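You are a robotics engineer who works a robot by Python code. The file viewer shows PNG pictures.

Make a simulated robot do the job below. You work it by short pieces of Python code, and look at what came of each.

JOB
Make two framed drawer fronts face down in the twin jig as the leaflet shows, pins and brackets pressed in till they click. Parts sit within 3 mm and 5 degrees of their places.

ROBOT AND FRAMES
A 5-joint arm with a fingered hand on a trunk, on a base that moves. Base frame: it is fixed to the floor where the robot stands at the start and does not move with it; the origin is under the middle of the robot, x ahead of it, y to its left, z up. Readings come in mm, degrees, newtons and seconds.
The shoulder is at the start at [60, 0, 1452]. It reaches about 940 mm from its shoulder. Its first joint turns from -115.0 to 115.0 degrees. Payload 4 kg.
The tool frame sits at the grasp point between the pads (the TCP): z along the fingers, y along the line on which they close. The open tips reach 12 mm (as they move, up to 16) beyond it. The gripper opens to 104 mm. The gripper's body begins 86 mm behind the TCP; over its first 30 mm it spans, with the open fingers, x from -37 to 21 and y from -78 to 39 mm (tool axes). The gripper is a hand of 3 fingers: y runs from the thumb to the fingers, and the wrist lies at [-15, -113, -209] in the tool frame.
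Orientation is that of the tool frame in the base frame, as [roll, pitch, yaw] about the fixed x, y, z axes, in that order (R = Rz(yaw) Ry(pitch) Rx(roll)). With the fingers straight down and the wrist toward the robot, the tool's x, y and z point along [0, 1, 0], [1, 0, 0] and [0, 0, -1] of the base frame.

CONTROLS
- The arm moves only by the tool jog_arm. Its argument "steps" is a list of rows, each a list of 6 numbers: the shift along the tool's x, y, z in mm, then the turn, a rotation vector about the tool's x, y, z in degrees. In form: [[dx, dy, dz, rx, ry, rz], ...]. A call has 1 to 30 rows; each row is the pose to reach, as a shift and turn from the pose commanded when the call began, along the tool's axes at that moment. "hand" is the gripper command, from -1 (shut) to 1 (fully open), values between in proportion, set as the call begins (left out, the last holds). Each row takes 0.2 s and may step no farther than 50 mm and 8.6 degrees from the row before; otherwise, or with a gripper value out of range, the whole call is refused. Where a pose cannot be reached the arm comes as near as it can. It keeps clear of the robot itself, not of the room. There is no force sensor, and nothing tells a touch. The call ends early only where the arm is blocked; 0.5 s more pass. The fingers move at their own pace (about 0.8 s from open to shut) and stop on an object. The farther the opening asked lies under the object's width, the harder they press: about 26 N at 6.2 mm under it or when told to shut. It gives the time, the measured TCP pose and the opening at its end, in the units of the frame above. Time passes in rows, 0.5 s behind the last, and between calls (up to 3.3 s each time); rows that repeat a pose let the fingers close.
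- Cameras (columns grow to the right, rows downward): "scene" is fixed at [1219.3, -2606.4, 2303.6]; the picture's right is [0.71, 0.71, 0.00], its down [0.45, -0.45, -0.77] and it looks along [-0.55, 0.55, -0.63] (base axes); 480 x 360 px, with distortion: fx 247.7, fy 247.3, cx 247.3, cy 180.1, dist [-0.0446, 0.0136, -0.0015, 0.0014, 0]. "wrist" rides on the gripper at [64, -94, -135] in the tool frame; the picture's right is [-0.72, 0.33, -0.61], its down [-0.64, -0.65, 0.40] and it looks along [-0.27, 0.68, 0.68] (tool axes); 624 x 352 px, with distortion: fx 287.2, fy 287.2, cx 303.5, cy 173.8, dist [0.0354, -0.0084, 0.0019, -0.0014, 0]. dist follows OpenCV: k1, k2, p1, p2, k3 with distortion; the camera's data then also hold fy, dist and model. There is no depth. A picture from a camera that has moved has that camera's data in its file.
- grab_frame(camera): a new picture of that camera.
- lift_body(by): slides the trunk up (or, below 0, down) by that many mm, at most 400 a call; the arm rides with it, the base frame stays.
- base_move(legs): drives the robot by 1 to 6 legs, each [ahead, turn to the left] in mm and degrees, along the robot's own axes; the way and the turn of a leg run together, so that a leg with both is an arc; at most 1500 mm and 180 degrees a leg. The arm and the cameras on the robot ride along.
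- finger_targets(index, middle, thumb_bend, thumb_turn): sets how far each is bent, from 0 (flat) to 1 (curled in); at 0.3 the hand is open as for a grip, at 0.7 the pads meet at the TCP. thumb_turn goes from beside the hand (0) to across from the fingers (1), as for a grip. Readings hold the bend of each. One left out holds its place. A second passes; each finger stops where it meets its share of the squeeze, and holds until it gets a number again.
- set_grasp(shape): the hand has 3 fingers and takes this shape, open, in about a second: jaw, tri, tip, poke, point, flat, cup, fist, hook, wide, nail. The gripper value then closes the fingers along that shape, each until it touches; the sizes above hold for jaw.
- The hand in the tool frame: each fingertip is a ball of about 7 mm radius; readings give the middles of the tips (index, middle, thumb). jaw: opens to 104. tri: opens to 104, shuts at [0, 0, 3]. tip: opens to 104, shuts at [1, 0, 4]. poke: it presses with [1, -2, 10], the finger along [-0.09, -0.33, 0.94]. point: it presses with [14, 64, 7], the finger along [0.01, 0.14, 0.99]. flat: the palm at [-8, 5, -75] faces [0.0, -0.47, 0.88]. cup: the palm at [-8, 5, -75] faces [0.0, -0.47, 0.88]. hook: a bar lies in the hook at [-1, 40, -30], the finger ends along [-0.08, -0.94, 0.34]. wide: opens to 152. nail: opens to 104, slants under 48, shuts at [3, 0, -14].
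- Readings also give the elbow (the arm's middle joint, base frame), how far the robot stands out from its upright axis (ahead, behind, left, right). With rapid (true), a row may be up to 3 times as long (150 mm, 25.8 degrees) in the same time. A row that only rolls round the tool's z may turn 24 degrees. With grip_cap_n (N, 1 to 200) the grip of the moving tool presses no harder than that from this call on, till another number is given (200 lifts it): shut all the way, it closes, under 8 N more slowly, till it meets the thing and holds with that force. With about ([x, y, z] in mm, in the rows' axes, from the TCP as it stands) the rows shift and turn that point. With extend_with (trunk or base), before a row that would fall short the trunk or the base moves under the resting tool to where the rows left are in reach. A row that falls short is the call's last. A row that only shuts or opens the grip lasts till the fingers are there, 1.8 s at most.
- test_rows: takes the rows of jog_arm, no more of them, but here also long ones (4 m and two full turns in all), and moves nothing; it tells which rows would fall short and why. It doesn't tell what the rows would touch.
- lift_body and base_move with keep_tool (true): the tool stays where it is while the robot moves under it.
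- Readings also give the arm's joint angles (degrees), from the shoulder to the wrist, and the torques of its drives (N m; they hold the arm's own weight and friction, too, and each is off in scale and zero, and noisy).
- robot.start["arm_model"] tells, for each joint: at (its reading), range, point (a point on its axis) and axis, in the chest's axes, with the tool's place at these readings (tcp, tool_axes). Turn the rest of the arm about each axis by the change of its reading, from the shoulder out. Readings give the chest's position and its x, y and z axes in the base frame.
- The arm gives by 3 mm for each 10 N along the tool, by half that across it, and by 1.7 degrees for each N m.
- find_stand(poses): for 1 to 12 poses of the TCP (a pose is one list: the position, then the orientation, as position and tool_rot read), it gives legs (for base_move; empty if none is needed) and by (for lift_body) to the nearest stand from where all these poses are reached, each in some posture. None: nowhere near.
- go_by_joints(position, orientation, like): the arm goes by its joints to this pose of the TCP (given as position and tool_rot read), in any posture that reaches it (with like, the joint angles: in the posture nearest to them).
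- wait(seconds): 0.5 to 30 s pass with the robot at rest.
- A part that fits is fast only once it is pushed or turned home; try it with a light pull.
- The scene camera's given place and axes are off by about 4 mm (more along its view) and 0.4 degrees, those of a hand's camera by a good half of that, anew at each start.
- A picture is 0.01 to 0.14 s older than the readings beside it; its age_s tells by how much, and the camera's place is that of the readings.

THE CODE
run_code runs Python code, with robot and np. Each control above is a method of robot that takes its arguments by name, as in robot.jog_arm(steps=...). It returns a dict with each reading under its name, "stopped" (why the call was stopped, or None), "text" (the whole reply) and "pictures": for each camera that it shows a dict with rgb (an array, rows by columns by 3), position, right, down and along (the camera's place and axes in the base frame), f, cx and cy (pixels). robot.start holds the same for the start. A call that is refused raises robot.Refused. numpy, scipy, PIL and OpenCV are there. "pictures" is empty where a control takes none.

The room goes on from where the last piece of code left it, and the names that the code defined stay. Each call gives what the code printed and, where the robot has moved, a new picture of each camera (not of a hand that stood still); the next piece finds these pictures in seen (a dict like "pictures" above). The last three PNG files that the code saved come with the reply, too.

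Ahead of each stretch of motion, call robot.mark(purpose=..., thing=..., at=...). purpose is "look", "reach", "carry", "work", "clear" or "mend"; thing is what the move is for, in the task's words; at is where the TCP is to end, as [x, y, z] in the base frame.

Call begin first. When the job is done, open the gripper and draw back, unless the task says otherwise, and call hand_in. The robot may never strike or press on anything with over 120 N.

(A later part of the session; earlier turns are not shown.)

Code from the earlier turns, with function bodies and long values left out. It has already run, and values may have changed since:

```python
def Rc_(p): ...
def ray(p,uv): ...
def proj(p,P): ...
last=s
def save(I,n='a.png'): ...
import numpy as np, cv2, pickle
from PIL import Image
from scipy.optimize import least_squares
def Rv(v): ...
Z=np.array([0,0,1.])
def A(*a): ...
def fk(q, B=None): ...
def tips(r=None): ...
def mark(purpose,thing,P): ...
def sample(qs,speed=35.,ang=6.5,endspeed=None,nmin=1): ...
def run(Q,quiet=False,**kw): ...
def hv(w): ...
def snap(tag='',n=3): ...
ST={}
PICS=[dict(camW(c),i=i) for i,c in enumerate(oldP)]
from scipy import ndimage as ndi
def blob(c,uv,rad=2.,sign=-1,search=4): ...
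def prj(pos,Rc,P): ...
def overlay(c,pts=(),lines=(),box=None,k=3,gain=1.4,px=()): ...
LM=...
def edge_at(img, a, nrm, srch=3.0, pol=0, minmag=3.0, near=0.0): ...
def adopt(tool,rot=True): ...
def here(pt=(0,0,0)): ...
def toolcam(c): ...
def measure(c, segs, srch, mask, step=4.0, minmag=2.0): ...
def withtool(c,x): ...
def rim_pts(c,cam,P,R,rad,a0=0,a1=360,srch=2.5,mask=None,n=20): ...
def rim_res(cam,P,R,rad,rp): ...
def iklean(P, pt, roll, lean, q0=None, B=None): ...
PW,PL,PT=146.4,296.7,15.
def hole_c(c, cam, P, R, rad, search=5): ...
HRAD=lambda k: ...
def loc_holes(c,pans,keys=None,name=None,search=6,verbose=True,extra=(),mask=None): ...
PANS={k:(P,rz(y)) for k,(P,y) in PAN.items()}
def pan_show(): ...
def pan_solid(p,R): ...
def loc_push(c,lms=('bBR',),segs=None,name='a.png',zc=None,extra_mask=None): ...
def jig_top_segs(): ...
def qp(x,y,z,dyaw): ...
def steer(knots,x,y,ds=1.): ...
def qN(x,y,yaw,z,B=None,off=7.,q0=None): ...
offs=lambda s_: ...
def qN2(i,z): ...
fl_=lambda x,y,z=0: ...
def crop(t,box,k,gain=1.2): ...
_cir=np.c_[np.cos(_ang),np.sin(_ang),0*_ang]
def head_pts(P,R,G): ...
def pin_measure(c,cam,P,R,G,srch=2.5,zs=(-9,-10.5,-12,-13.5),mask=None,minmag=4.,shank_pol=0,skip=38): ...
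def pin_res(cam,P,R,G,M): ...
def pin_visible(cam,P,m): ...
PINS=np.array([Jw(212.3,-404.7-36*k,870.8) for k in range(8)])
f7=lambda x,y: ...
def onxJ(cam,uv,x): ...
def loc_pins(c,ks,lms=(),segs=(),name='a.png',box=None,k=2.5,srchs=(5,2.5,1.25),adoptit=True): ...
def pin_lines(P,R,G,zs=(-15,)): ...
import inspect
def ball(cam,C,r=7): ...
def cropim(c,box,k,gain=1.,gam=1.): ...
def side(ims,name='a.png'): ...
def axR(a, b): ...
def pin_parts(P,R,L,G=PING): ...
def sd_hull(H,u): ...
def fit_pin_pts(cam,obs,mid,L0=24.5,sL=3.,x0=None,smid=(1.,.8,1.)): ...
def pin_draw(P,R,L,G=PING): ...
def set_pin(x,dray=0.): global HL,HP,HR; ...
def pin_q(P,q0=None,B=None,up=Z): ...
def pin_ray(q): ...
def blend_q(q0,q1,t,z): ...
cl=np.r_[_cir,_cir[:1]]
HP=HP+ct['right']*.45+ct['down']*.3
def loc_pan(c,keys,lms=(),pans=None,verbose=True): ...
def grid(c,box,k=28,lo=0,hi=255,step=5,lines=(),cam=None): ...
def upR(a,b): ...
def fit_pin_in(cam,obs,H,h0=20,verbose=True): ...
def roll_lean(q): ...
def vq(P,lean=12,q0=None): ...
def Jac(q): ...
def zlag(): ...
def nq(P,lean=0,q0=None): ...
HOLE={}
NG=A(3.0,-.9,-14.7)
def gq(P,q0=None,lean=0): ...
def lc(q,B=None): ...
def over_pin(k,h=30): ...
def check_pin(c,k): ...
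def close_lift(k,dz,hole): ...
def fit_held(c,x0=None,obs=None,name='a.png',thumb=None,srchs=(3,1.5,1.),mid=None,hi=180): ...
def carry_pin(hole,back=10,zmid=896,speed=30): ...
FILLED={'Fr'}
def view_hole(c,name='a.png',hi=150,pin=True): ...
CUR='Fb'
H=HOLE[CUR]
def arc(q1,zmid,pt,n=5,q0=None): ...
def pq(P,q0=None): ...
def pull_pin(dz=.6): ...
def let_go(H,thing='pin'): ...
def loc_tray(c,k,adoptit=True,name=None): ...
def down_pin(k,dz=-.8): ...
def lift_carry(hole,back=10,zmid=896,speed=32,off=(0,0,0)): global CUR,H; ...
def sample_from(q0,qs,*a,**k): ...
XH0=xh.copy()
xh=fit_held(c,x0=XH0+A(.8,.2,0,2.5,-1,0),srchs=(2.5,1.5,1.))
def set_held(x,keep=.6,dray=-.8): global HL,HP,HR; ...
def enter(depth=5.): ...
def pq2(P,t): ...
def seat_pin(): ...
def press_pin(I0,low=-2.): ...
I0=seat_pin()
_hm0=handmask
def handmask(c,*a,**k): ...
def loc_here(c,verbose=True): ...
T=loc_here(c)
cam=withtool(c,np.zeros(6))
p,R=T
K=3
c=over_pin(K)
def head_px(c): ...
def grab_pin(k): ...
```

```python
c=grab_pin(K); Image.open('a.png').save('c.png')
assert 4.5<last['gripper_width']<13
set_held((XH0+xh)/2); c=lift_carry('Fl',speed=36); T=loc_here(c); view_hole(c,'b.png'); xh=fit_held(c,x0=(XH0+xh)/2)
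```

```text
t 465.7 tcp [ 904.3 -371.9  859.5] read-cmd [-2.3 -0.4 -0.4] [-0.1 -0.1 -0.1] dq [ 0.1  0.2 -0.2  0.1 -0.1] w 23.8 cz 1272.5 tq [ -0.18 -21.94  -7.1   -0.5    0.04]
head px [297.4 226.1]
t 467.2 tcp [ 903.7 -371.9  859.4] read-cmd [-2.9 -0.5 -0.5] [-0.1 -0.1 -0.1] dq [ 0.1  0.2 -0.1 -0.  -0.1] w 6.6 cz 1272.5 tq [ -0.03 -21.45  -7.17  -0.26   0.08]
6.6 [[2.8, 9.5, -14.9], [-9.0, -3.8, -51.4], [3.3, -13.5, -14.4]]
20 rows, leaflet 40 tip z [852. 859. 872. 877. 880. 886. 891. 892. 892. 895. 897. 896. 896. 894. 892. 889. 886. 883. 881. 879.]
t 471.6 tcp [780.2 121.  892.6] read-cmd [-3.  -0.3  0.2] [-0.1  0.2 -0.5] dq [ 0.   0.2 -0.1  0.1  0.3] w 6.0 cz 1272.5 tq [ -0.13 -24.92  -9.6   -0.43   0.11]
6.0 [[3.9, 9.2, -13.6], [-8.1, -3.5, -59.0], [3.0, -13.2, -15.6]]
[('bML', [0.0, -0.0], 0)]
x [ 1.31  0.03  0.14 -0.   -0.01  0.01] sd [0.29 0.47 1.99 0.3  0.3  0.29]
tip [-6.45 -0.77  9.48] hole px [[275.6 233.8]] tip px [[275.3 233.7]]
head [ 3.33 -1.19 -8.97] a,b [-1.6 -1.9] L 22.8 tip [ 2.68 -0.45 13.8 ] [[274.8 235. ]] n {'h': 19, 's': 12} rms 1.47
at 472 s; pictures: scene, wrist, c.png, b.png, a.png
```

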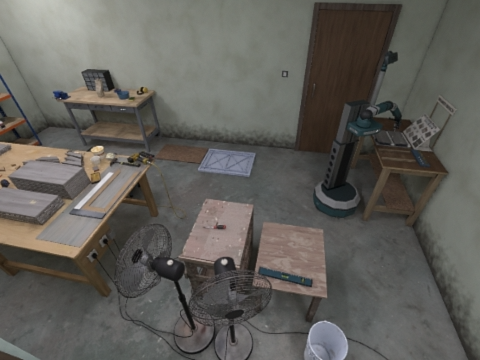

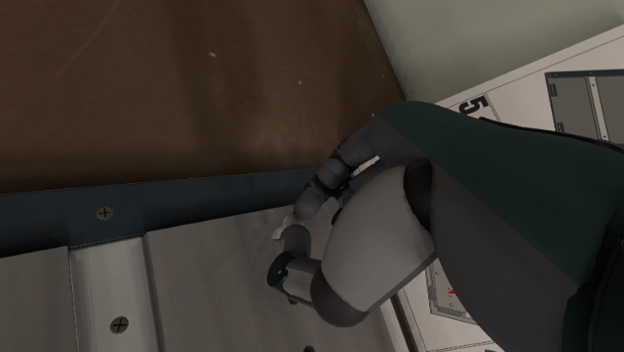

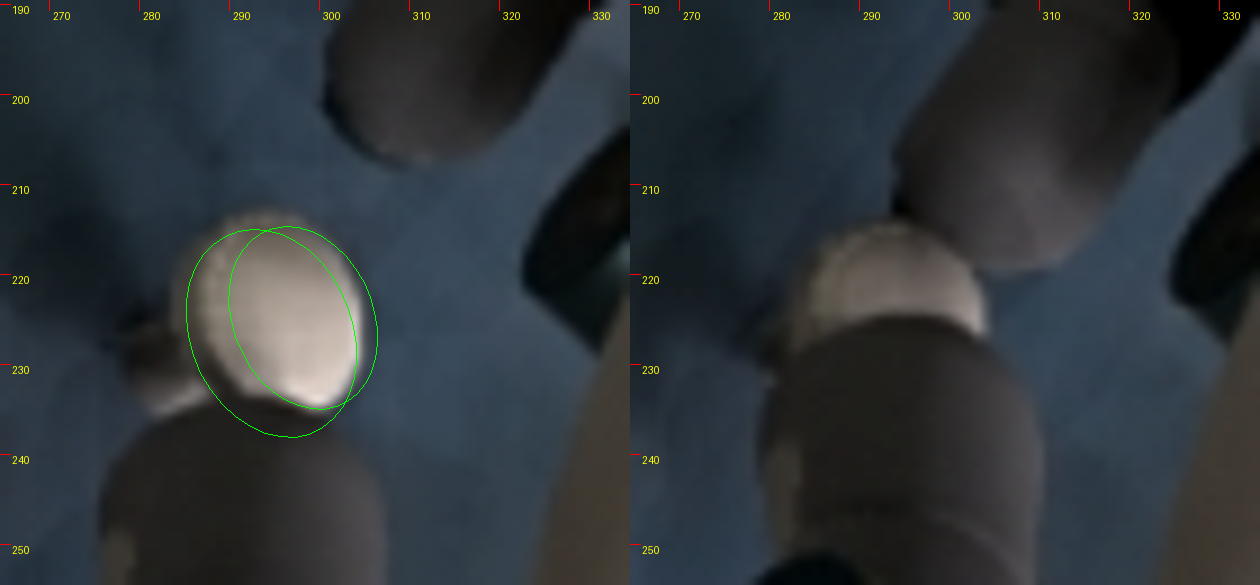

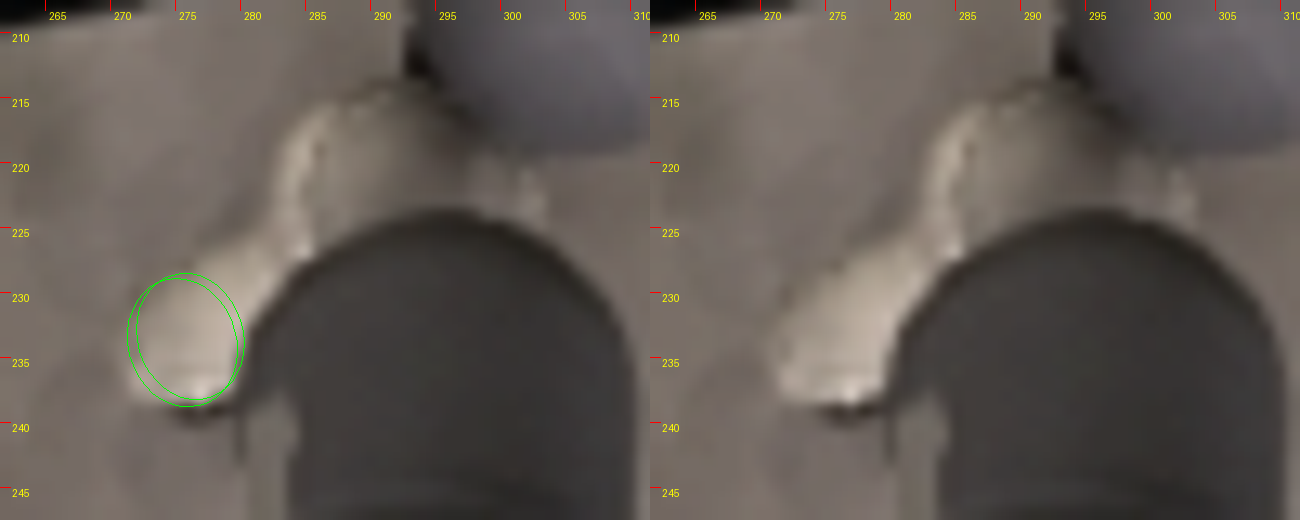

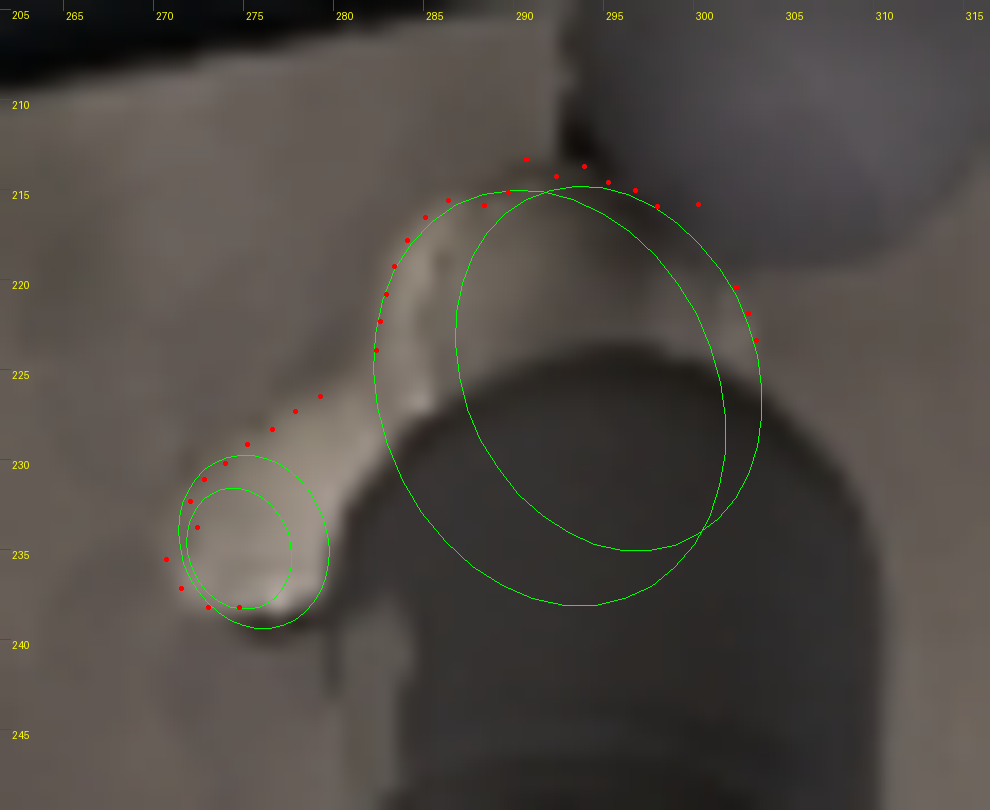

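```python
def loc_here(c,verbose=True,extra=()):
    keys=[k for k in HOLE if k not in FILLED and k!=CUR]; c['tool']=fk(ST['q']); cam=withtool(c,np.zeros(6)); m=ndi.binary_dilation(handmask(c),iterations=6)
    def vis(P):
        a=proj(cam,P)[0]; return 10<a[0]<614 and 10<a[1]<342 and not m[int(a[1]),int(a[0])] and (Rc_(cam)@(P-cam['position']))[2]>30
    keys=[k for k in keys if vis(HOLE[k])]; ex=list(extra)
    for k in ['bMR','bML','fM','fF','fB']:
        if vis(LM[k]):
            uv=screw_c(c,cam,LM[k])
            if uv is not None: ex.append((k,LM[k],uv))
    return loc_holes(c,PANS,keys=keys or ['none'],extra=ex,verbose=verbose)
def screw_c(c,cam,P):
    return blob(c,proj(cam,P)[0],rad=287*3.6/np.linalg.norm(P-cam['position']),search=8)
cam=withtool(c,np.zeros(6)); print({k:(LM[k].round(1),proj(cam,LM[k]).round(1)) for k in ['fM','fF','fB','bML']})
side([grid(c,(92,200,120,228),14,5,120,lines=[LM['fM']+cl*4.2],cam=cam),grid(c,(105,311,133,339),14,5,160,lines=[LM['bML']+cl*4.2],cam=cam),grid(c,(294,324,322,352),14,5,160,lines=[HOLE['Fl2']+cl*4.2],cam=cam)])
```

```text
{'fM': (array([697.1, 154.5, 862.1]), array([[104. , 213.2]])), 'fF': (array([547.9, 151.5, 861.5]), array([[2159.7,  -87.8]])), 'fB': (array([856.9, 157.2, 861.9]), array([[326.9, 183.1]])), 'bML': (array([698.3, 101.7, 861.3]), array([[118.9, 324.5]]))}
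at 472 s; pictures: a.png
```

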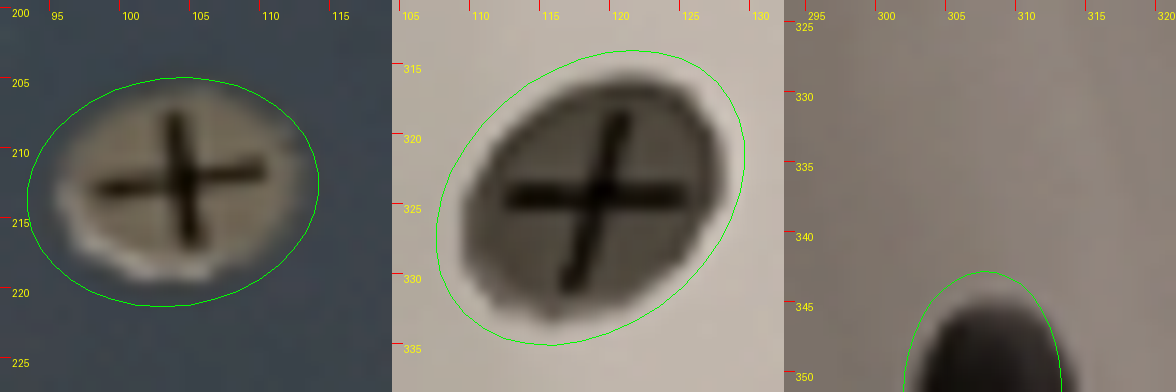

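```python
def screw_c(c,cam,P):
    # the dark cross in the screw's head
    a=proj(cam,P)[0]; r=287*3.6/np.linalg.norm(P-cam['position']); g_=c['rgb'].astype(np.float32).mean(2)
    s=ndi.gaussian_filter(g_,r*.9)-ndi.gaussian_filter(g_,r*.35); x0,y0=int(a[0]),int(a[1]); w=s[y0-5:y0+6,x0-5:x0+6]
    j,i=np.unravel_index(w.argmax(),w.shape); y,x=y0-5+j,x0-5+i
    f=lambda a,b,c_:.5*(a-c_)/(a-2*b+c_)
    return A(x+f(*s[y,x-1:x+2]),y+f(*s[y-1:y+2,x]))
print(screw_c(c,cam,LM['fM']),screw_c(c,cam,LM['bML']))
_sc=screw_c
def screw_c(c,cam,P):
    return _sc(c,cam,P) if P[1]>140 else blob(c,proj(cam,P)[0],rad=287*3.6/np.linalg.norm(P-cam['position']),search=8)
ex=[('Fl2',HOLE['Fl2'],proj(cam,HOLE['Fl2'])[0]+A(.9,1.9)),('Fl',H,A(276.2,235.2))]
T=loc_here(c,extra=ex)
set_held(xh); ct=toolcam(c); du=A(274.4,234.4)-proj(ct,HP)[0]; HP=HP+(ct['right']*du[0]+ct['down']*du[1])*.63
view_hole(c,'b.png')
```

```text
[104.48 212.47] [120.38 324.39]
[('Fl2', [-0.2, -0.0], 0), ('Fl', [0.2, -0.6], 0), ('bML', [-0.2, 0.2], 0), ('fM', [0.3, 0.1], 0)]
x [ 1.25  0.52 -0.58  0.36 -0.22  0.48] sd [0.14 0.13 0.25 0.24 0.25 0.07]
tip [-7.32 -0.5   8.84] hole px [[276.4 234.6]] tip px [[274.4 234.4]]
at 472 s; pictures: b.png
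```

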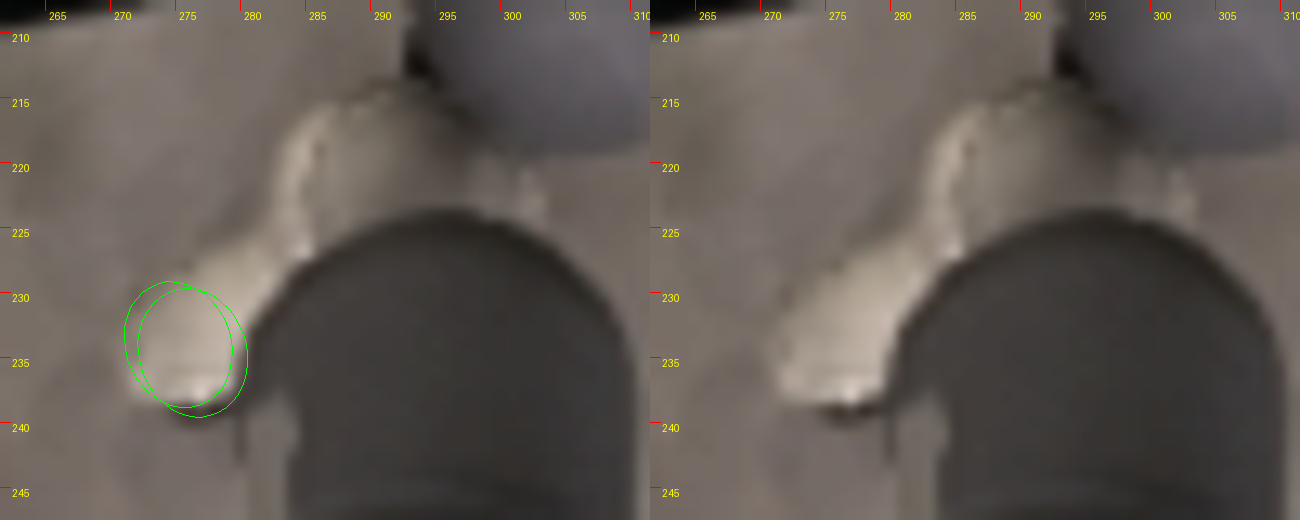

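```python
adopt((T[0]-T[1]@ct['down']*.2,T[1])); c=enter(); T=loc_here(c); view_hole(c)
```

```text
dp [ 1.1 -1.2 -1.8] dR [ 0.38 -0.06  0.11]
t 472.8 tcp [788.4 122.  877.6] read-cmd [-0.9  0.1 -1.4] [-0.3 -0.2  0. ] dq [ 0.   0.1  0.1 -0.4 -0.1] w 4.9 cz 1272.5 tq [  0.04 -23.26  -9.87  -0.51   0.07]
4.9 [[3.9, 7.8, -13.0], [-8.1, -3.5, -59.0], [2.4, -14.3, -14.1]]
[('fM', [-0.0, -0.0], 0)]
x [ 0.01  0.1   0.03  0.    0.   -0.  ] sd [0.26 0.76 1.91 0.3  0.3  0.29]
tip [-0.11 -0.18 -4.68] hole px [[278.5 232.1]] tip px [[274.4 234.4]]
at 473 s; pictures: scene, wrist, a.png
```

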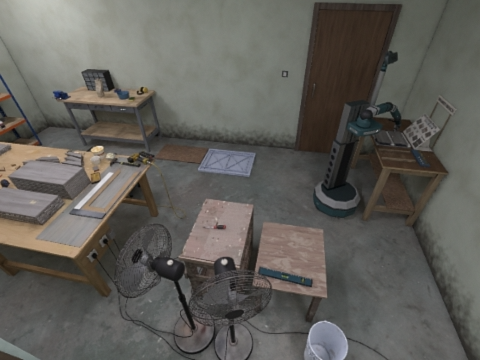

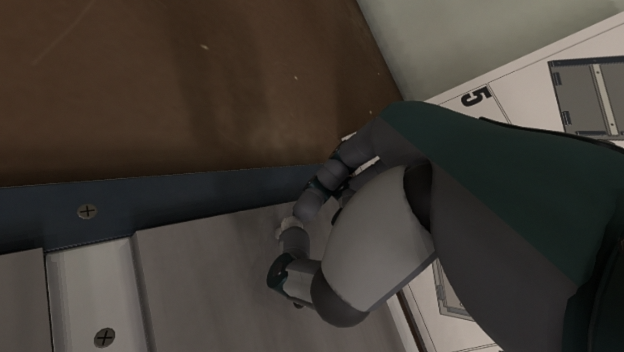

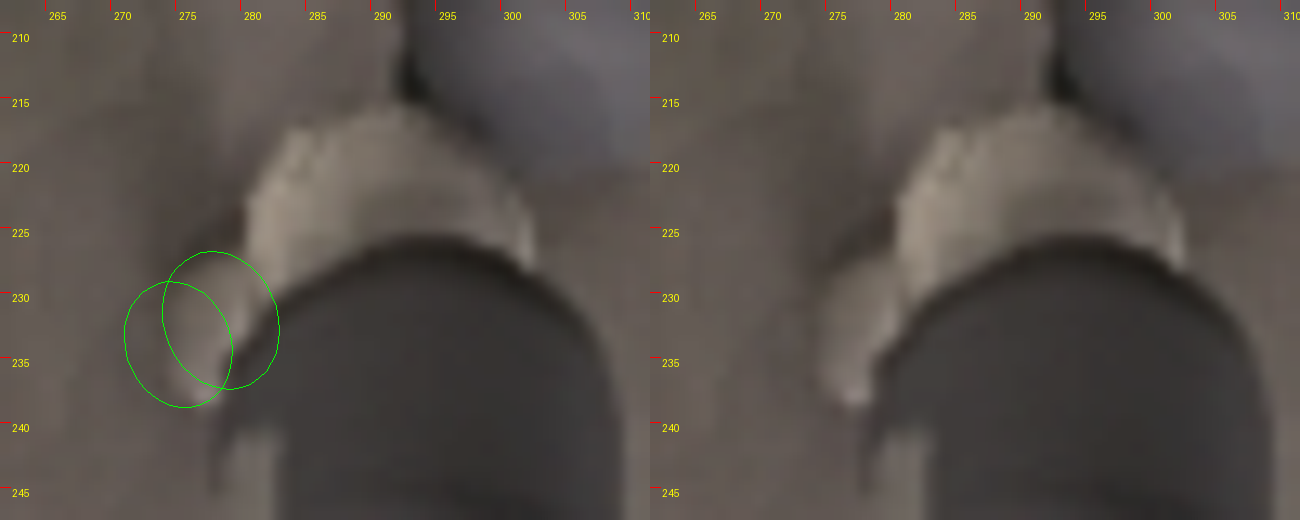

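```python
yv=fk(ST['q'])[1][:,1]; ST['dp']=ST['dp']+A(yv[0],yv[1],0)*.9
I0=seat_pin(); c=press_pin(I0)
```

```text
t 473.5 tcp [788.3 122.1 874.8] read-cmd [-1.   0.2  3.1] [-0.2 -0.2  0. ] dq [ 0.  -0.3  0.3 -0.4 -0.1] w 5.4 cz 1272.6 tq [ -0.74 -19.28  -6.31   0.49   0.09]
t 475.1 tcp [787.1 120.7 877.1] read-cmd [-1.8 -1.7 -1.6] [-0.3  0.1 -0.3] dq [ 0.   0.1  0.2 -0.4  0.3] w 21.6 cz 1272.5 tq [ -0.03 -24.22  -9.91  -0.32   0.11]
NG rel hole [-1.4 -1.4 22.8]
t 478.3 tcp [788.7 123.5 859.9] read-cmd [-2.1  0.4  5.7] [-0.   0.  -0.3] dq [-0.  -0.5  0.5 -0.2  0.4] w 0.0 cz 1271.6 tq [  0.   -16.91  -5.49   0.44  -0.08]
[[5.8, -8.5, -21.7], [-8.8, -2.5, -58.4], [0.2, 2.8, -22.0]]
tips over panel [array([-6.8, -1.8, 11.8]), array([ 5.2,  2. , 12.2])]
t 479.3 tcp [786.6 121.2 870. ] read-cmd [-2.3 -1.2 -0.7] [-0.2  0.1 -0.5] dq [ 0.   0.1  0.2 -0.4  0.3] w 0.0 cz 1272.5 tq [ -0.02 -23.83 -10.05  -0.36   0.05]
t 481.1 tcp [787.4 122.8 864. ] read-cmd [-1.5  0.4  0.5] [-0.2  0.2 -0.5] dq [ 0.   0.  -0.  -0.2  0.3] w 23.2 cz 1272.6 tq [ -0.14 -24.16  -9.09  -0.33   0.12]
[('fM', [0.0, 0.0], 0)]
x [ 0.18 -1.14 -0.38 -0.01 -0.01  0.04] sd [0.31 0.83 1.89 0.3  0.3  0.29]
NG rel hole [-1.  -0.8  8.5]
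at 481 s; pictures: scene, wrist, b.png
```

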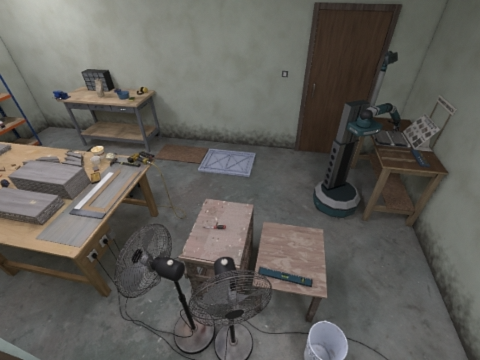

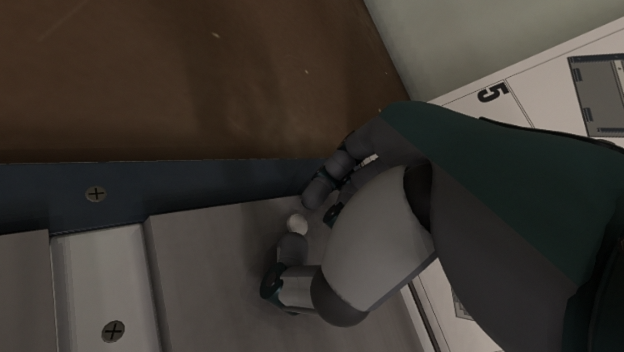

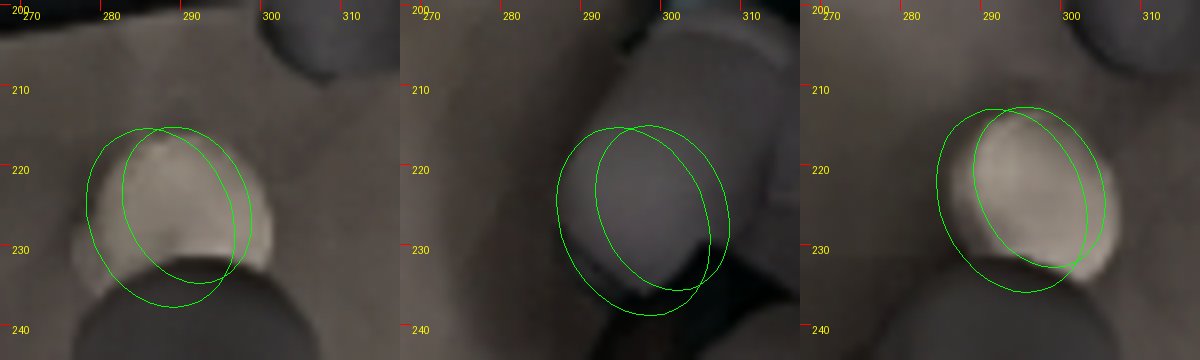

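```python
print(head_px(c))
cam=withtool(c,np.zeros(6)); print(proj(cam,LM['bML']),_sc(c,cam,LM['bML']))
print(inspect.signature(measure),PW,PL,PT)
P_,R_=PANS['F']; cs=[P_+R_@A(sx*PW/2,sy*PL/2,0) for sx,sy in ((-1,1),(1,1),(1,-1),(-1,-1))]
save(overlay(cam,pts=[LM['bML'],LM['fM']],lines=[[cs[0]+(cs[1]-cs[0])*t for t in np.linspace(0,1,20)],[cs[0]+(cs[3]-cs[0])*t for t in np.linspace(0,.3,20)],[cs[1]+(cs[2]-cs[1])*t for t in np.linspace(0,.6,20)]],box=(40,130,460,352),k=3,gain=1.6),'a.png')
```

```text
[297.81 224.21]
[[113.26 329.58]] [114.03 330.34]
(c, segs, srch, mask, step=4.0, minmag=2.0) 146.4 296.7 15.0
at 481 s; pictures: a.png
```

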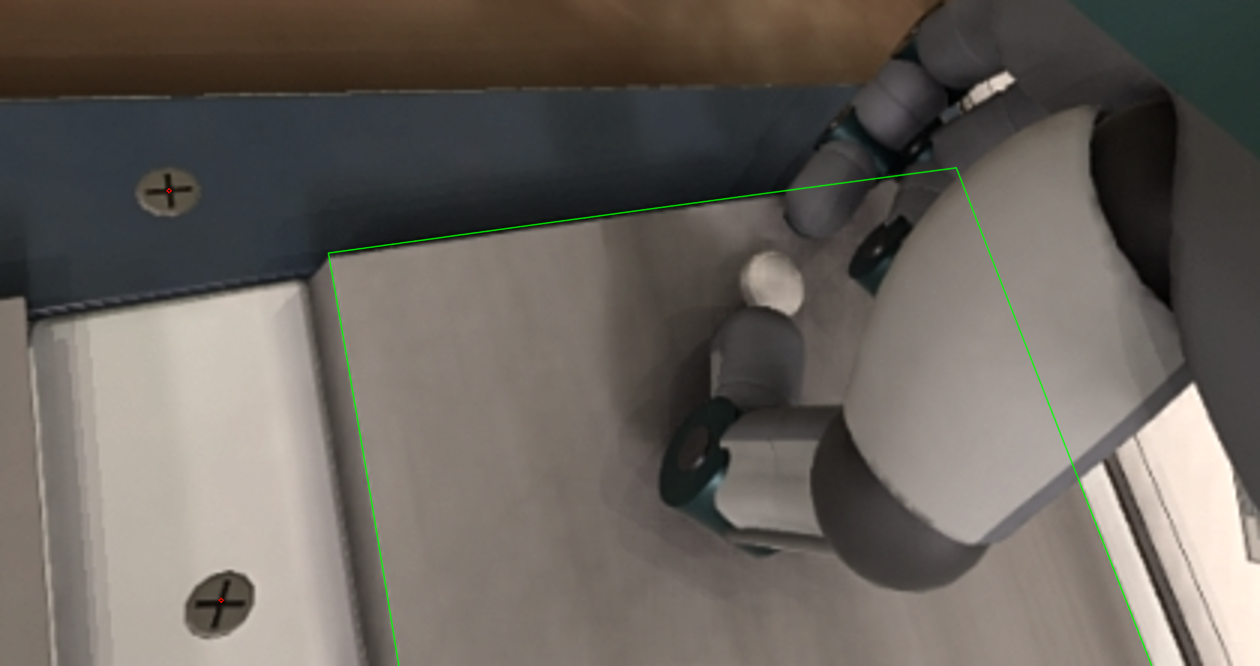

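```python
def pan_segs(n):
    P_,R_=PANS[n]; cs=[P_+R_@A(sx*PW/2,sy*PL/2,0) for sx,sy in ((-1,1),(1,1),(1,-1),(-1,-1))]
    return [(cs[i],cs[(i+1)%4]) for i in range(4)]
def screw_px(c,cam,P):
    a=proj(cam,P)[0]; r=287*3.6/np.linalg.norm(P-cam['position']); img=c['rgb'].astype(np.float32); pts=[]
    u0=_sc(c,cam,P) if 8<a[0]<616 and 8<a[1]<344 else None
    if u0 is None: return None
    o_,d_=ray(cam,u0); Pz=o_+d_*(P[2]-o_[2])/d_[2]
    for sr in (2.,1.25):
        rp=rim_pts(c,cam,Pz,np.eye(3),3.5,srch=sr,n=24)
        if len(rp)<12: return u0
        o=least_squares(lambda x:rim_res(cam,Pz+A(x[0],x[1],0),np.eye(3),3.5+x[2],rp),[0,0,0],loss='soft_l1',f_scale=.3); Pz=Pz+A(o.x[0],o.x[1],0)
    u=proj(cam,Pz)[0]; return u if np.linalg.norm(u-u0)<2 else u0
def loc_all(c,q=None,extra=(),verbose=True,name=None,edges=True,skip=(),mask=None):
    c0={**c,'tool':fk(ST['q'] if q is None else q)}; x=np.zeros(6); cam=withtool(c0,x); m=ndi.binary_dilation(handmask(c),iterations=4) if mask is None else mask
    def vis(P,b=9):
        Q_=Rc_(cam)@(P-cam['position'])
        if Q_[2]<30 or np.hypot(*Q_[:2])>1.35*Q_[2]: return False
        a=proj(cam,P)[0]; return b<a[0]<624-b and b<a[1]<352-b and not m[int(a[1]),int(a[0])]
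    O=list(extra)
    for k,P in HOLE.items():
        if k in FILLED or k==CUR or k in skip or not vis(P): continue
        uv=hole_c(c,cam,P,PANS[k[0]][1],HRAD(k[1:]),6)
        if uv is not None: O.append((k,P,uv))
    for k in ['bMR','bML','fM','fF','fB']:
        if k not in skip and vis(LM[k],12):
            uv=screw_px(c,cam,LM[k]) if LM[k][1]<140 else _sc(c,cam,LM[k])
            if uv is not None: O.append((k,LM[k],uv))
    segs=pan_segs('F')+pan_segs('N'); pr=A(2,2,1.5,.3,.3,.3); ME=[]
    for sr in (0,2.5,1.5):
        if sr and edges: ME=measure(withtool(c0,x),segs,sr,m,7)
        def res(x):
            cam=withtool(c0,x); pos,Rc=cam['position'],Rc_(cam); r=[]
            if O: r.append(((prj(pos,Rc,np.array([o[1] for o in O]))-np.array([o[2] for o in O]))/np.array([[.2 if o[0][0] in 'FN' else .4] for o in O])).ravel())
            if ME: r.append(((prj(pos,Rc,np.array([segs[k][0]+(segs[k][1]-segs[k][0])*t for k,t,u,n,w in ME]))-np.array([e[2] for e in ME]))*np.array([e[3] for e in ME])).sum(1)/1.2)
            return np.concatenate(r+[x/pr])
        o=least_squares(res,x,loss='soft_l1'); x=o.x
    cam=withtool(c0,x); c['tool']=(c0['tool'][0]+x[:3],Rv(x[3:])@c0['tool'][1])
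    if verbose: print('x',x,'sd',np.sqrt(np.diag(np.linalg.inv(o.jac.T@o.jac)))[:3],[(k,(proj(cam,P)[0]-u).round(1).tolist()) for k,P,u in O],'edge pts',len(ME),np.round(np.median(np.abs(o.fun[2*len(O):-6]))*1.2,2) if ME else None)
    if name: save(overlay(cam,px=[e[2] for e in ME]+[o_[2] for o_ in O],k=2,gain=1.5),name)
    return c['tool']
GH={'rh':7.0,'th':3.0,'rs':3.0}
def head_height(c,H,h0=3.3):
    cam=withtool(c,np.zeros(6)); img=c['rgb'].astype(np.float32); pos,Rc=cam['position'],Rc_(cam); x=A(0,0,h0)
    m=np.zeros((352,624),np.uint8); cv2.fillPoly(m,[np.array([(274,262),(274,240),(281,232),(292,229.5),(304,235),(310,245),(310,262)],np.int32)],1) if c['r']['shape']=='nail' and c['r']['gripper_width']>15 else None
    for sr in (2.5,1.5):
        C_=prj(pos,Rc,H+x+_cir*6.55); cen=C_.mean(0); O=[]
        for i,u in enumerate(C_):
            t=C_[(i+1)%len(C_)]-C_[i-1]; n=A(t[1],-t[0])/np.linalg.norm(t); n=n if n@(u-cen)>0 else -n
            if m[int(u[1]+2.5*n[1]),int(u[0]+2.5*n[0])]: continue
            e=edge_at(img,u,n,sr,-1,2.5,near=.15)
            if e: O.append(u+n*e[0])
        o=least_squares(lambda x:np.r_[sd_hull(prj(pos,Rc,H+x+_cir*6.55),np.array(O))/.4,x[:2]/.25],x,loss='soft_l1'); x=o.x
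    return x.round(2)
T=loc_all(c,name='a.png'); p,R=T; print('NG',(p+R@NG-H).round(1),'head',head_height(c,H))
keepC=CUR
for tg,k in (('nail_down','Fr'),('home Fb','Fb'),('home Ff','Ff')):
    c_=[z for z in PICS if z['tag']==tg][-1]; keep=dict(ST); ST.update({k_:np.copy(v) for k_,v in c_['st'].items()}); CUR=k
    F0=set(FILLED); FILLED-={'Fb','Ff'} if k=='Fr' else ({'Ff'} if k=='Fb' else set())
    p,R=loc_all(c_,verbose=False); print(k,'NG',(p+R@NG-HOLE[k]).round(1),'head',head_height(c_,HOLE[k])); ST.update(keep); FILLED|=F0
CUR=keepC
```

```text
Traceback (most recent call last):
  File "code319", line 55, in <module>
    T=loc_all(c,name='a.png'); p,R=T; print('NG',(p+R@NG-H).round(1),'head',head_height(c,H))
  File "code319", line 31, in loc_all
    if sr and edges: ME=measure(withtool(c0,x),segs,sr,m,7)
                        ~~~~~~~^^^^^^^^^^^^^^^^^^^^^^^^^^^^
ValueError: not enough values to unpack (expected 3, got 2)
at 481 s; pictures: none, as the robot has not moved
```

```python
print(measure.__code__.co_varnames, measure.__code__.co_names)
def pan_segs(n):
    P_,R_=PANS[n]; cs=[P_+R_@A(sx*PW/2,sy*PL/2,0) for sx,sy in ((-1,1),(1,1),(1,-1),(-1,-1))]
    return [(cs[i],cs[(i+1)%4],0) for i in range(4)]
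T=loc_all(c,name='a.png'); p,R=T; print('NG',(p+R@NG-H).round(1),'head',head_height(c,H))
keepC=CUR
for tg,k in (('nail_down','Fr'),('home Fb','Fb'),('home Ff','Ff')):
    c_=[z for z in PICS if z['tag']==tg][-1]; keep=dict(ST); ST.update({k_:np.copy(v) for k_,v in c_['st'].items()}); CUR=k
    F0=set(FILLED); FILLED-={'Fb','Ff'} if k=='Fr' else ({'Ff'} if k=='Fb' else set())
    try:
        p,R=loc_all(c_,verbose=False); print(k,'NG',(p+R@NG-HOLE[k]).round(1),'head',head_height(c_,HOLE[k]))
    finally: ST.update(keep); FILLED|=F0; CUR=keepC
```

```text
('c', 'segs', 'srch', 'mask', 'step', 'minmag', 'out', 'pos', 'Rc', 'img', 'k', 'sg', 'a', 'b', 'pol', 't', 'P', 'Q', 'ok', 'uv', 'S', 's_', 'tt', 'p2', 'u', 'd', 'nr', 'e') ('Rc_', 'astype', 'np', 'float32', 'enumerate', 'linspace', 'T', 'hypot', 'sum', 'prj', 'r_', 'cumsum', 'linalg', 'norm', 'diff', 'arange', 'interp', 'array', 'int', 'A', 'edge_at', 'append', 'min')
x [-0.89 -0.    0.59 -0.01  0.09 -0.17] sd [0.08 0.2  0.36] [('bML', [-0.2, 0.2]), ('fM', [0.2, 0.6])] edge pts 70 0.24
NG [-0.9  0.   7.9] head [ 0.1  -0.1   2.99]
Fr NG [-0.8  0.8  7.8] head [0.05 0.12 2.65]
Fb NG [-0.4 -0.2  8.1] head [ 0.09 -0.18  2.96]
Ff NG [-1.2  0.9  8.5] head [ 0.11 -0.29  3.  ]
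at 481 s; pictures: a.png
```

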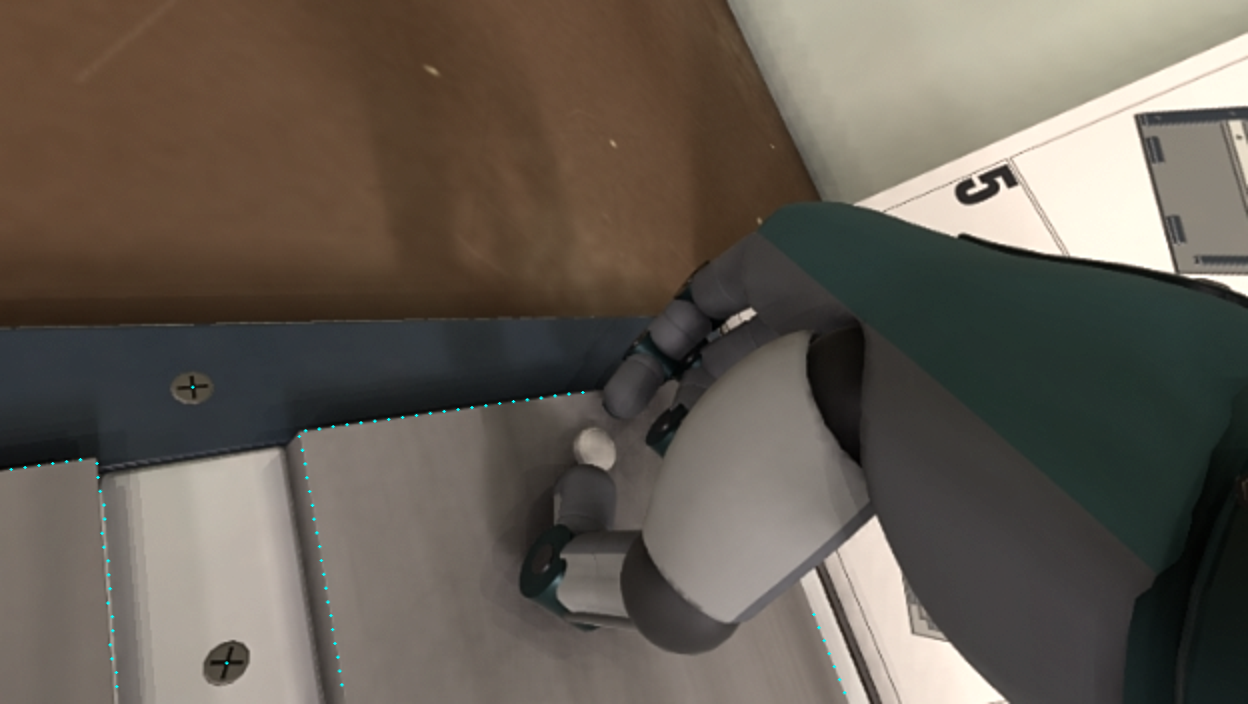

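```python
def loc_here(c,verbose=True,**k): return loc_all(c,verbose=verbose,**k)
c=pull_pin(.3); print(head_height(c,H))
```

```text
t 482.6 tcp [787.4 123.3 863.6] read-cmd [-1.5  0.9  0.4] [-0.1  0.1 -0.5] dq [-0.1  0.2 -0.2 -0.2  0.4] w 9.1 cz 1272.6 tq [ -0.04 -22.09  -7.5    0.11   0.  ]
t 483.4 tcp [786.7 120.5 863.3] read-cmd [-2.3 -1.8 -4. ] [-0.3  0.4 -0.3] dq [ 0.   0.5 -0.3 -0.1  0.3] w 8.6 cz 1272.5 tq [ -0.02 -26.63 -10.66  -0.66   0.07]
pinch width 9.1 -> 8.6 rose -0.3 of 4.1 [[2.5, 11.6, -14.2], [-9.4, -2.3, -56.2], [1.7, -12.9, -15.0]]
x [-0.69  0.07 -1.57  0.06  0.17 -0.06] sd [0.08 0.21 0.39] [('bML', [-0.6, 0.4]), ('fM', [0.1, 0.7])] edge pts 70 0.25
[-0.06  0.03  2.79]
at 483 s; pictures: scene, wrist, a.png
```

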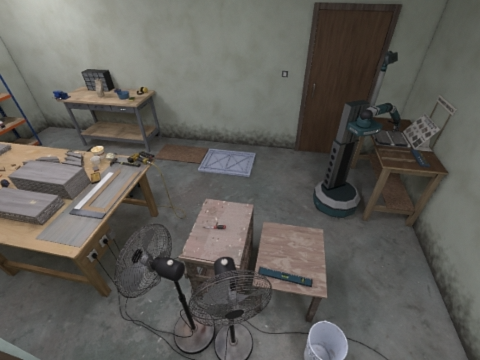

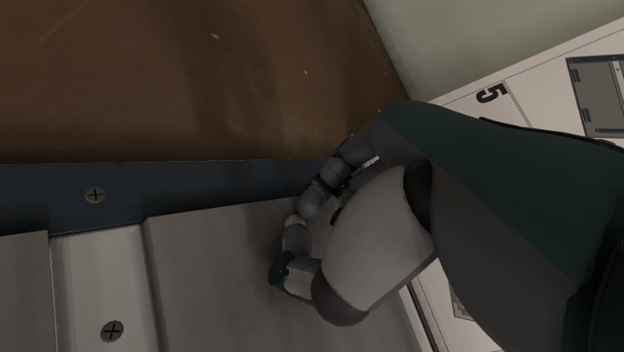

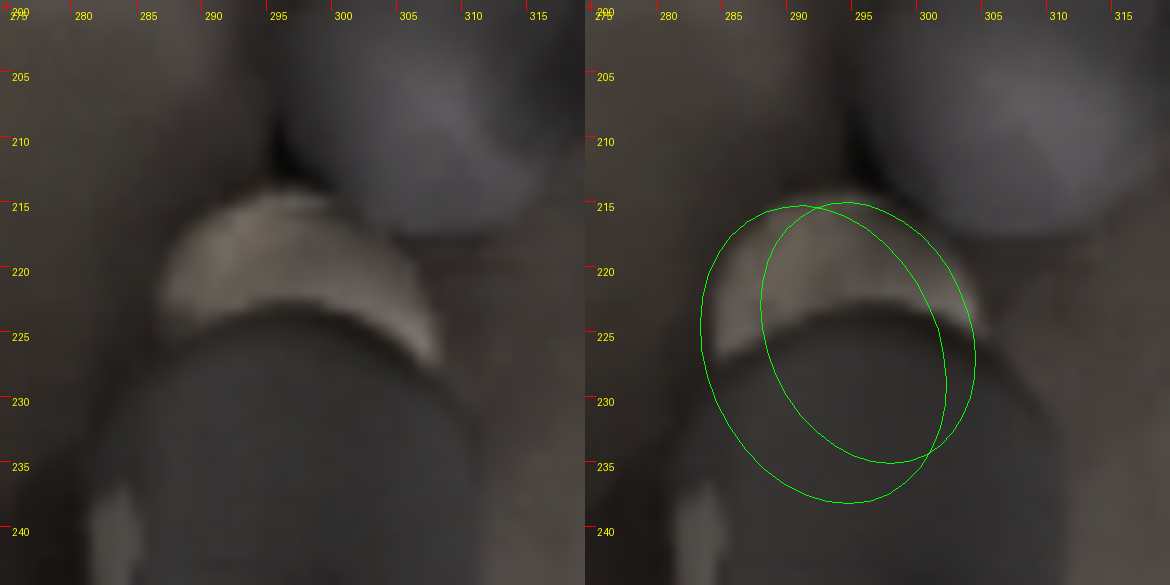

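```python
def over_pin(k,h=30,speed=42):
    G=PINS[k]+Z*4.3; mark('reach','pin',G-Z*14.7)
    q1=gq(G+Z*h); Q=sample(arc(q1,918,NG),speed,6.5,14); cl_=min(lc(q) for q in Q); print(len(Q),'rows, leaflet',cl_); assert cl_>20
    run(Q); return snap('over pin%d'%k,6)
def next_pin(k):
    global K
    FILLED.add(CUR); let_go(HOLE[CUR]); snap('done '+CUR,4); ST['dp']=A(2,-1.8,-2.2); ST['dR']=np.eye(3)
    K=k; c=over_pin(k); loc_tray(c,k,name='b.png'); return c
c=next_pin(4)
```

```text
t 484.6 tcp [786.7 122.  881.5] read-cmd [-2.3 -0.4 -0.7] [-0.3  0.2 -0.4] dq [ 0.   0.1  0.1 -0.2  0.3] w 23.4 cz 1272.6 tq [  0.32 -24.03 -10.21  -0.38   0.05]
16 rows, leaflet 45
t 488.7 tcp [ 905.7 -407.5  890.2] read-cmd [-1.5 -0.  -0.2] [ 0.1  0.2 -0.1] dq [-0.   0.2 -0.2  0.2  0.1] w 23.5 cz 1272.6 tq [  0.03 -21.68  -7.69  -0.46   0.09]
x [-0.67 -0.25 -0.3   0.06  0.08 -0.08] sd [0.15 0.11 0.11] pins [(4, 16, np.float64(0.19)), (5, 0, None), (6, 0, None), (7, 19, np.float64(0.11))] [('T0', array([-0.1, -0.1])), ('T1', array([0.1, 0.1])), ('T2', array([0.2, 0.1])), ('T3', array([ 0.4, -0. ]))]
dp [ 1.3 -2.1 -2.5] dR [ 0.06  0.08 -0.08]
at 489 s; pictures: scene, wrist, b.png
```

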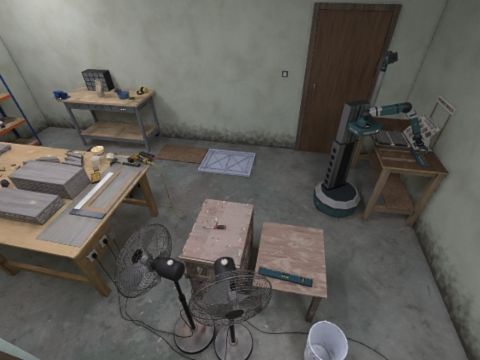

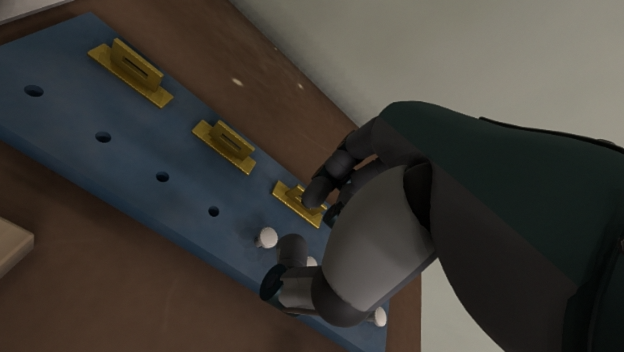

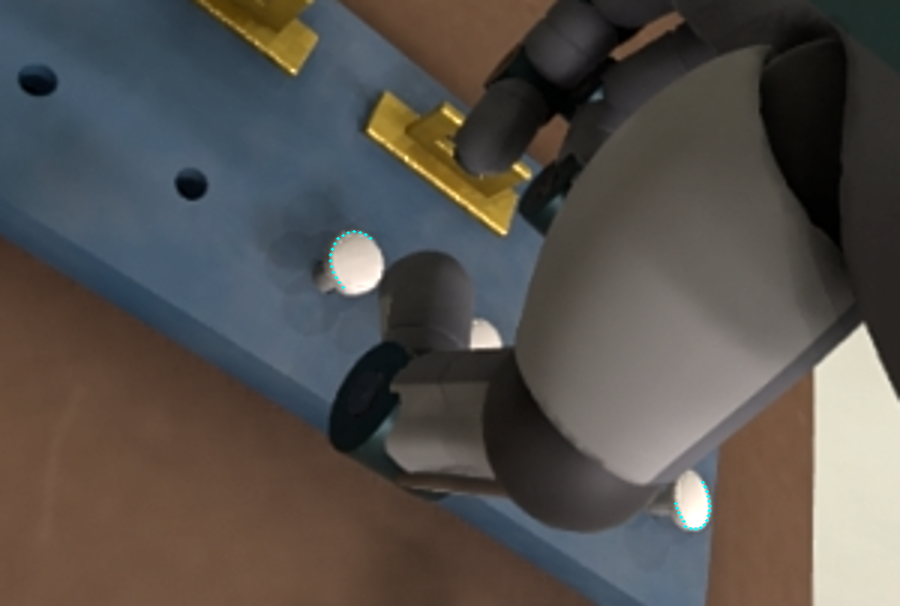

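```python
XM=A(3.0,-1.5,-8.8,-.8,-4,22.8)
def fetch(hole):
    global xh,c,T
    c=grab_pin(K); Image.open('a.png').save('c.png')
    assert 4.5<last['gripper_width']<13
    set_held(XM); c=lift_carry(hole,speed=36); T=loc_here(c); xh=fit_held(c,x0=XM); set_held(xh); view_hole(c,'b.png')
fetch('Nb')
```

```text
t 489.8 tcp [ 907.1 -406.4  859. ] read-cmd [-0.   1.1 -0.9] [ 0.1  0.2 -0.1] dq [ 0.   0.4 -0.6  0.5  0.3] w 23.5 cz 1272.6 tq [ -0.08 -21.81  -7.27  -0.54   0.09]
head px [298.3 227. ]
t 491.3 tcp [ 905.2 -406.4  859.6] read-cmd [-2.   1.  -0.3] [ 0.1  0.2 -0.1] dq [ 0.   0.3 -0.4  0.5  0.3] w 7.3 cz 1272.6 tq [ -0.02 -21.65  -7.04  -0.29   0.07]
7.3 [[4.6, 10.5, -14.3], [-8.0, -2.8, -50.7], [2.9, -13.6, -14.8]]
19 rows, leaflet 78 tip z [852. 859. 873. 879. 882. 886. 890. 893. 895. 896. 896. 896. 895. 893. 890. 886. 883. 881. 879.]
t 495.5 tcp [662.9 -10.6 891.6] read-cmd [-1.6  0.5 -0.8] [-0.2  0.1  0.1] dq [ 0.   0.2 -0.2  0.  -0.1] w 6.6 cz 1272.6 tq [ -0.18 -19.3   -6.15  -0.49   0.1 ]
6.6 [[4.6, 9.1, -13.9], [-8.2, -3.9, -52.2], [2.9, -13.6, -14.8]]
x [-0.2   0.62  0.04  0.13 -0.39  0.17] sd [0.08 0.08 0.15] [('Fl1', [-0.1, 0.0]), ('Fr1', [-0.0, -0.6]), ('Nf', [-0.2, -0.1]), ('Nl', [0.0, -0.0]), ('Nl1', [0.1, 0.2]), ('Nl2', [0.1, 0.2]), ('bML', [0.0, 0.2]), ('fM', [4.4, -2.5]), ('fB', [3.2, -0.4])] edge pts 90 0.14
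head [ 2.48 -0.73 -9.08] a,b [3.5 1.8] L 22.7 tip [ 3.85 -1.45 13.57] [[273.  235.1]] n {'h': 19, 's': 13} rms 0.77
tip [-7.64 -0.21  8.71] hole px [[275.4 235.4]] tip px [[273.  235.1]]
at 496 s; pictures: scene, wrist, c.png, a.png, b.png
```

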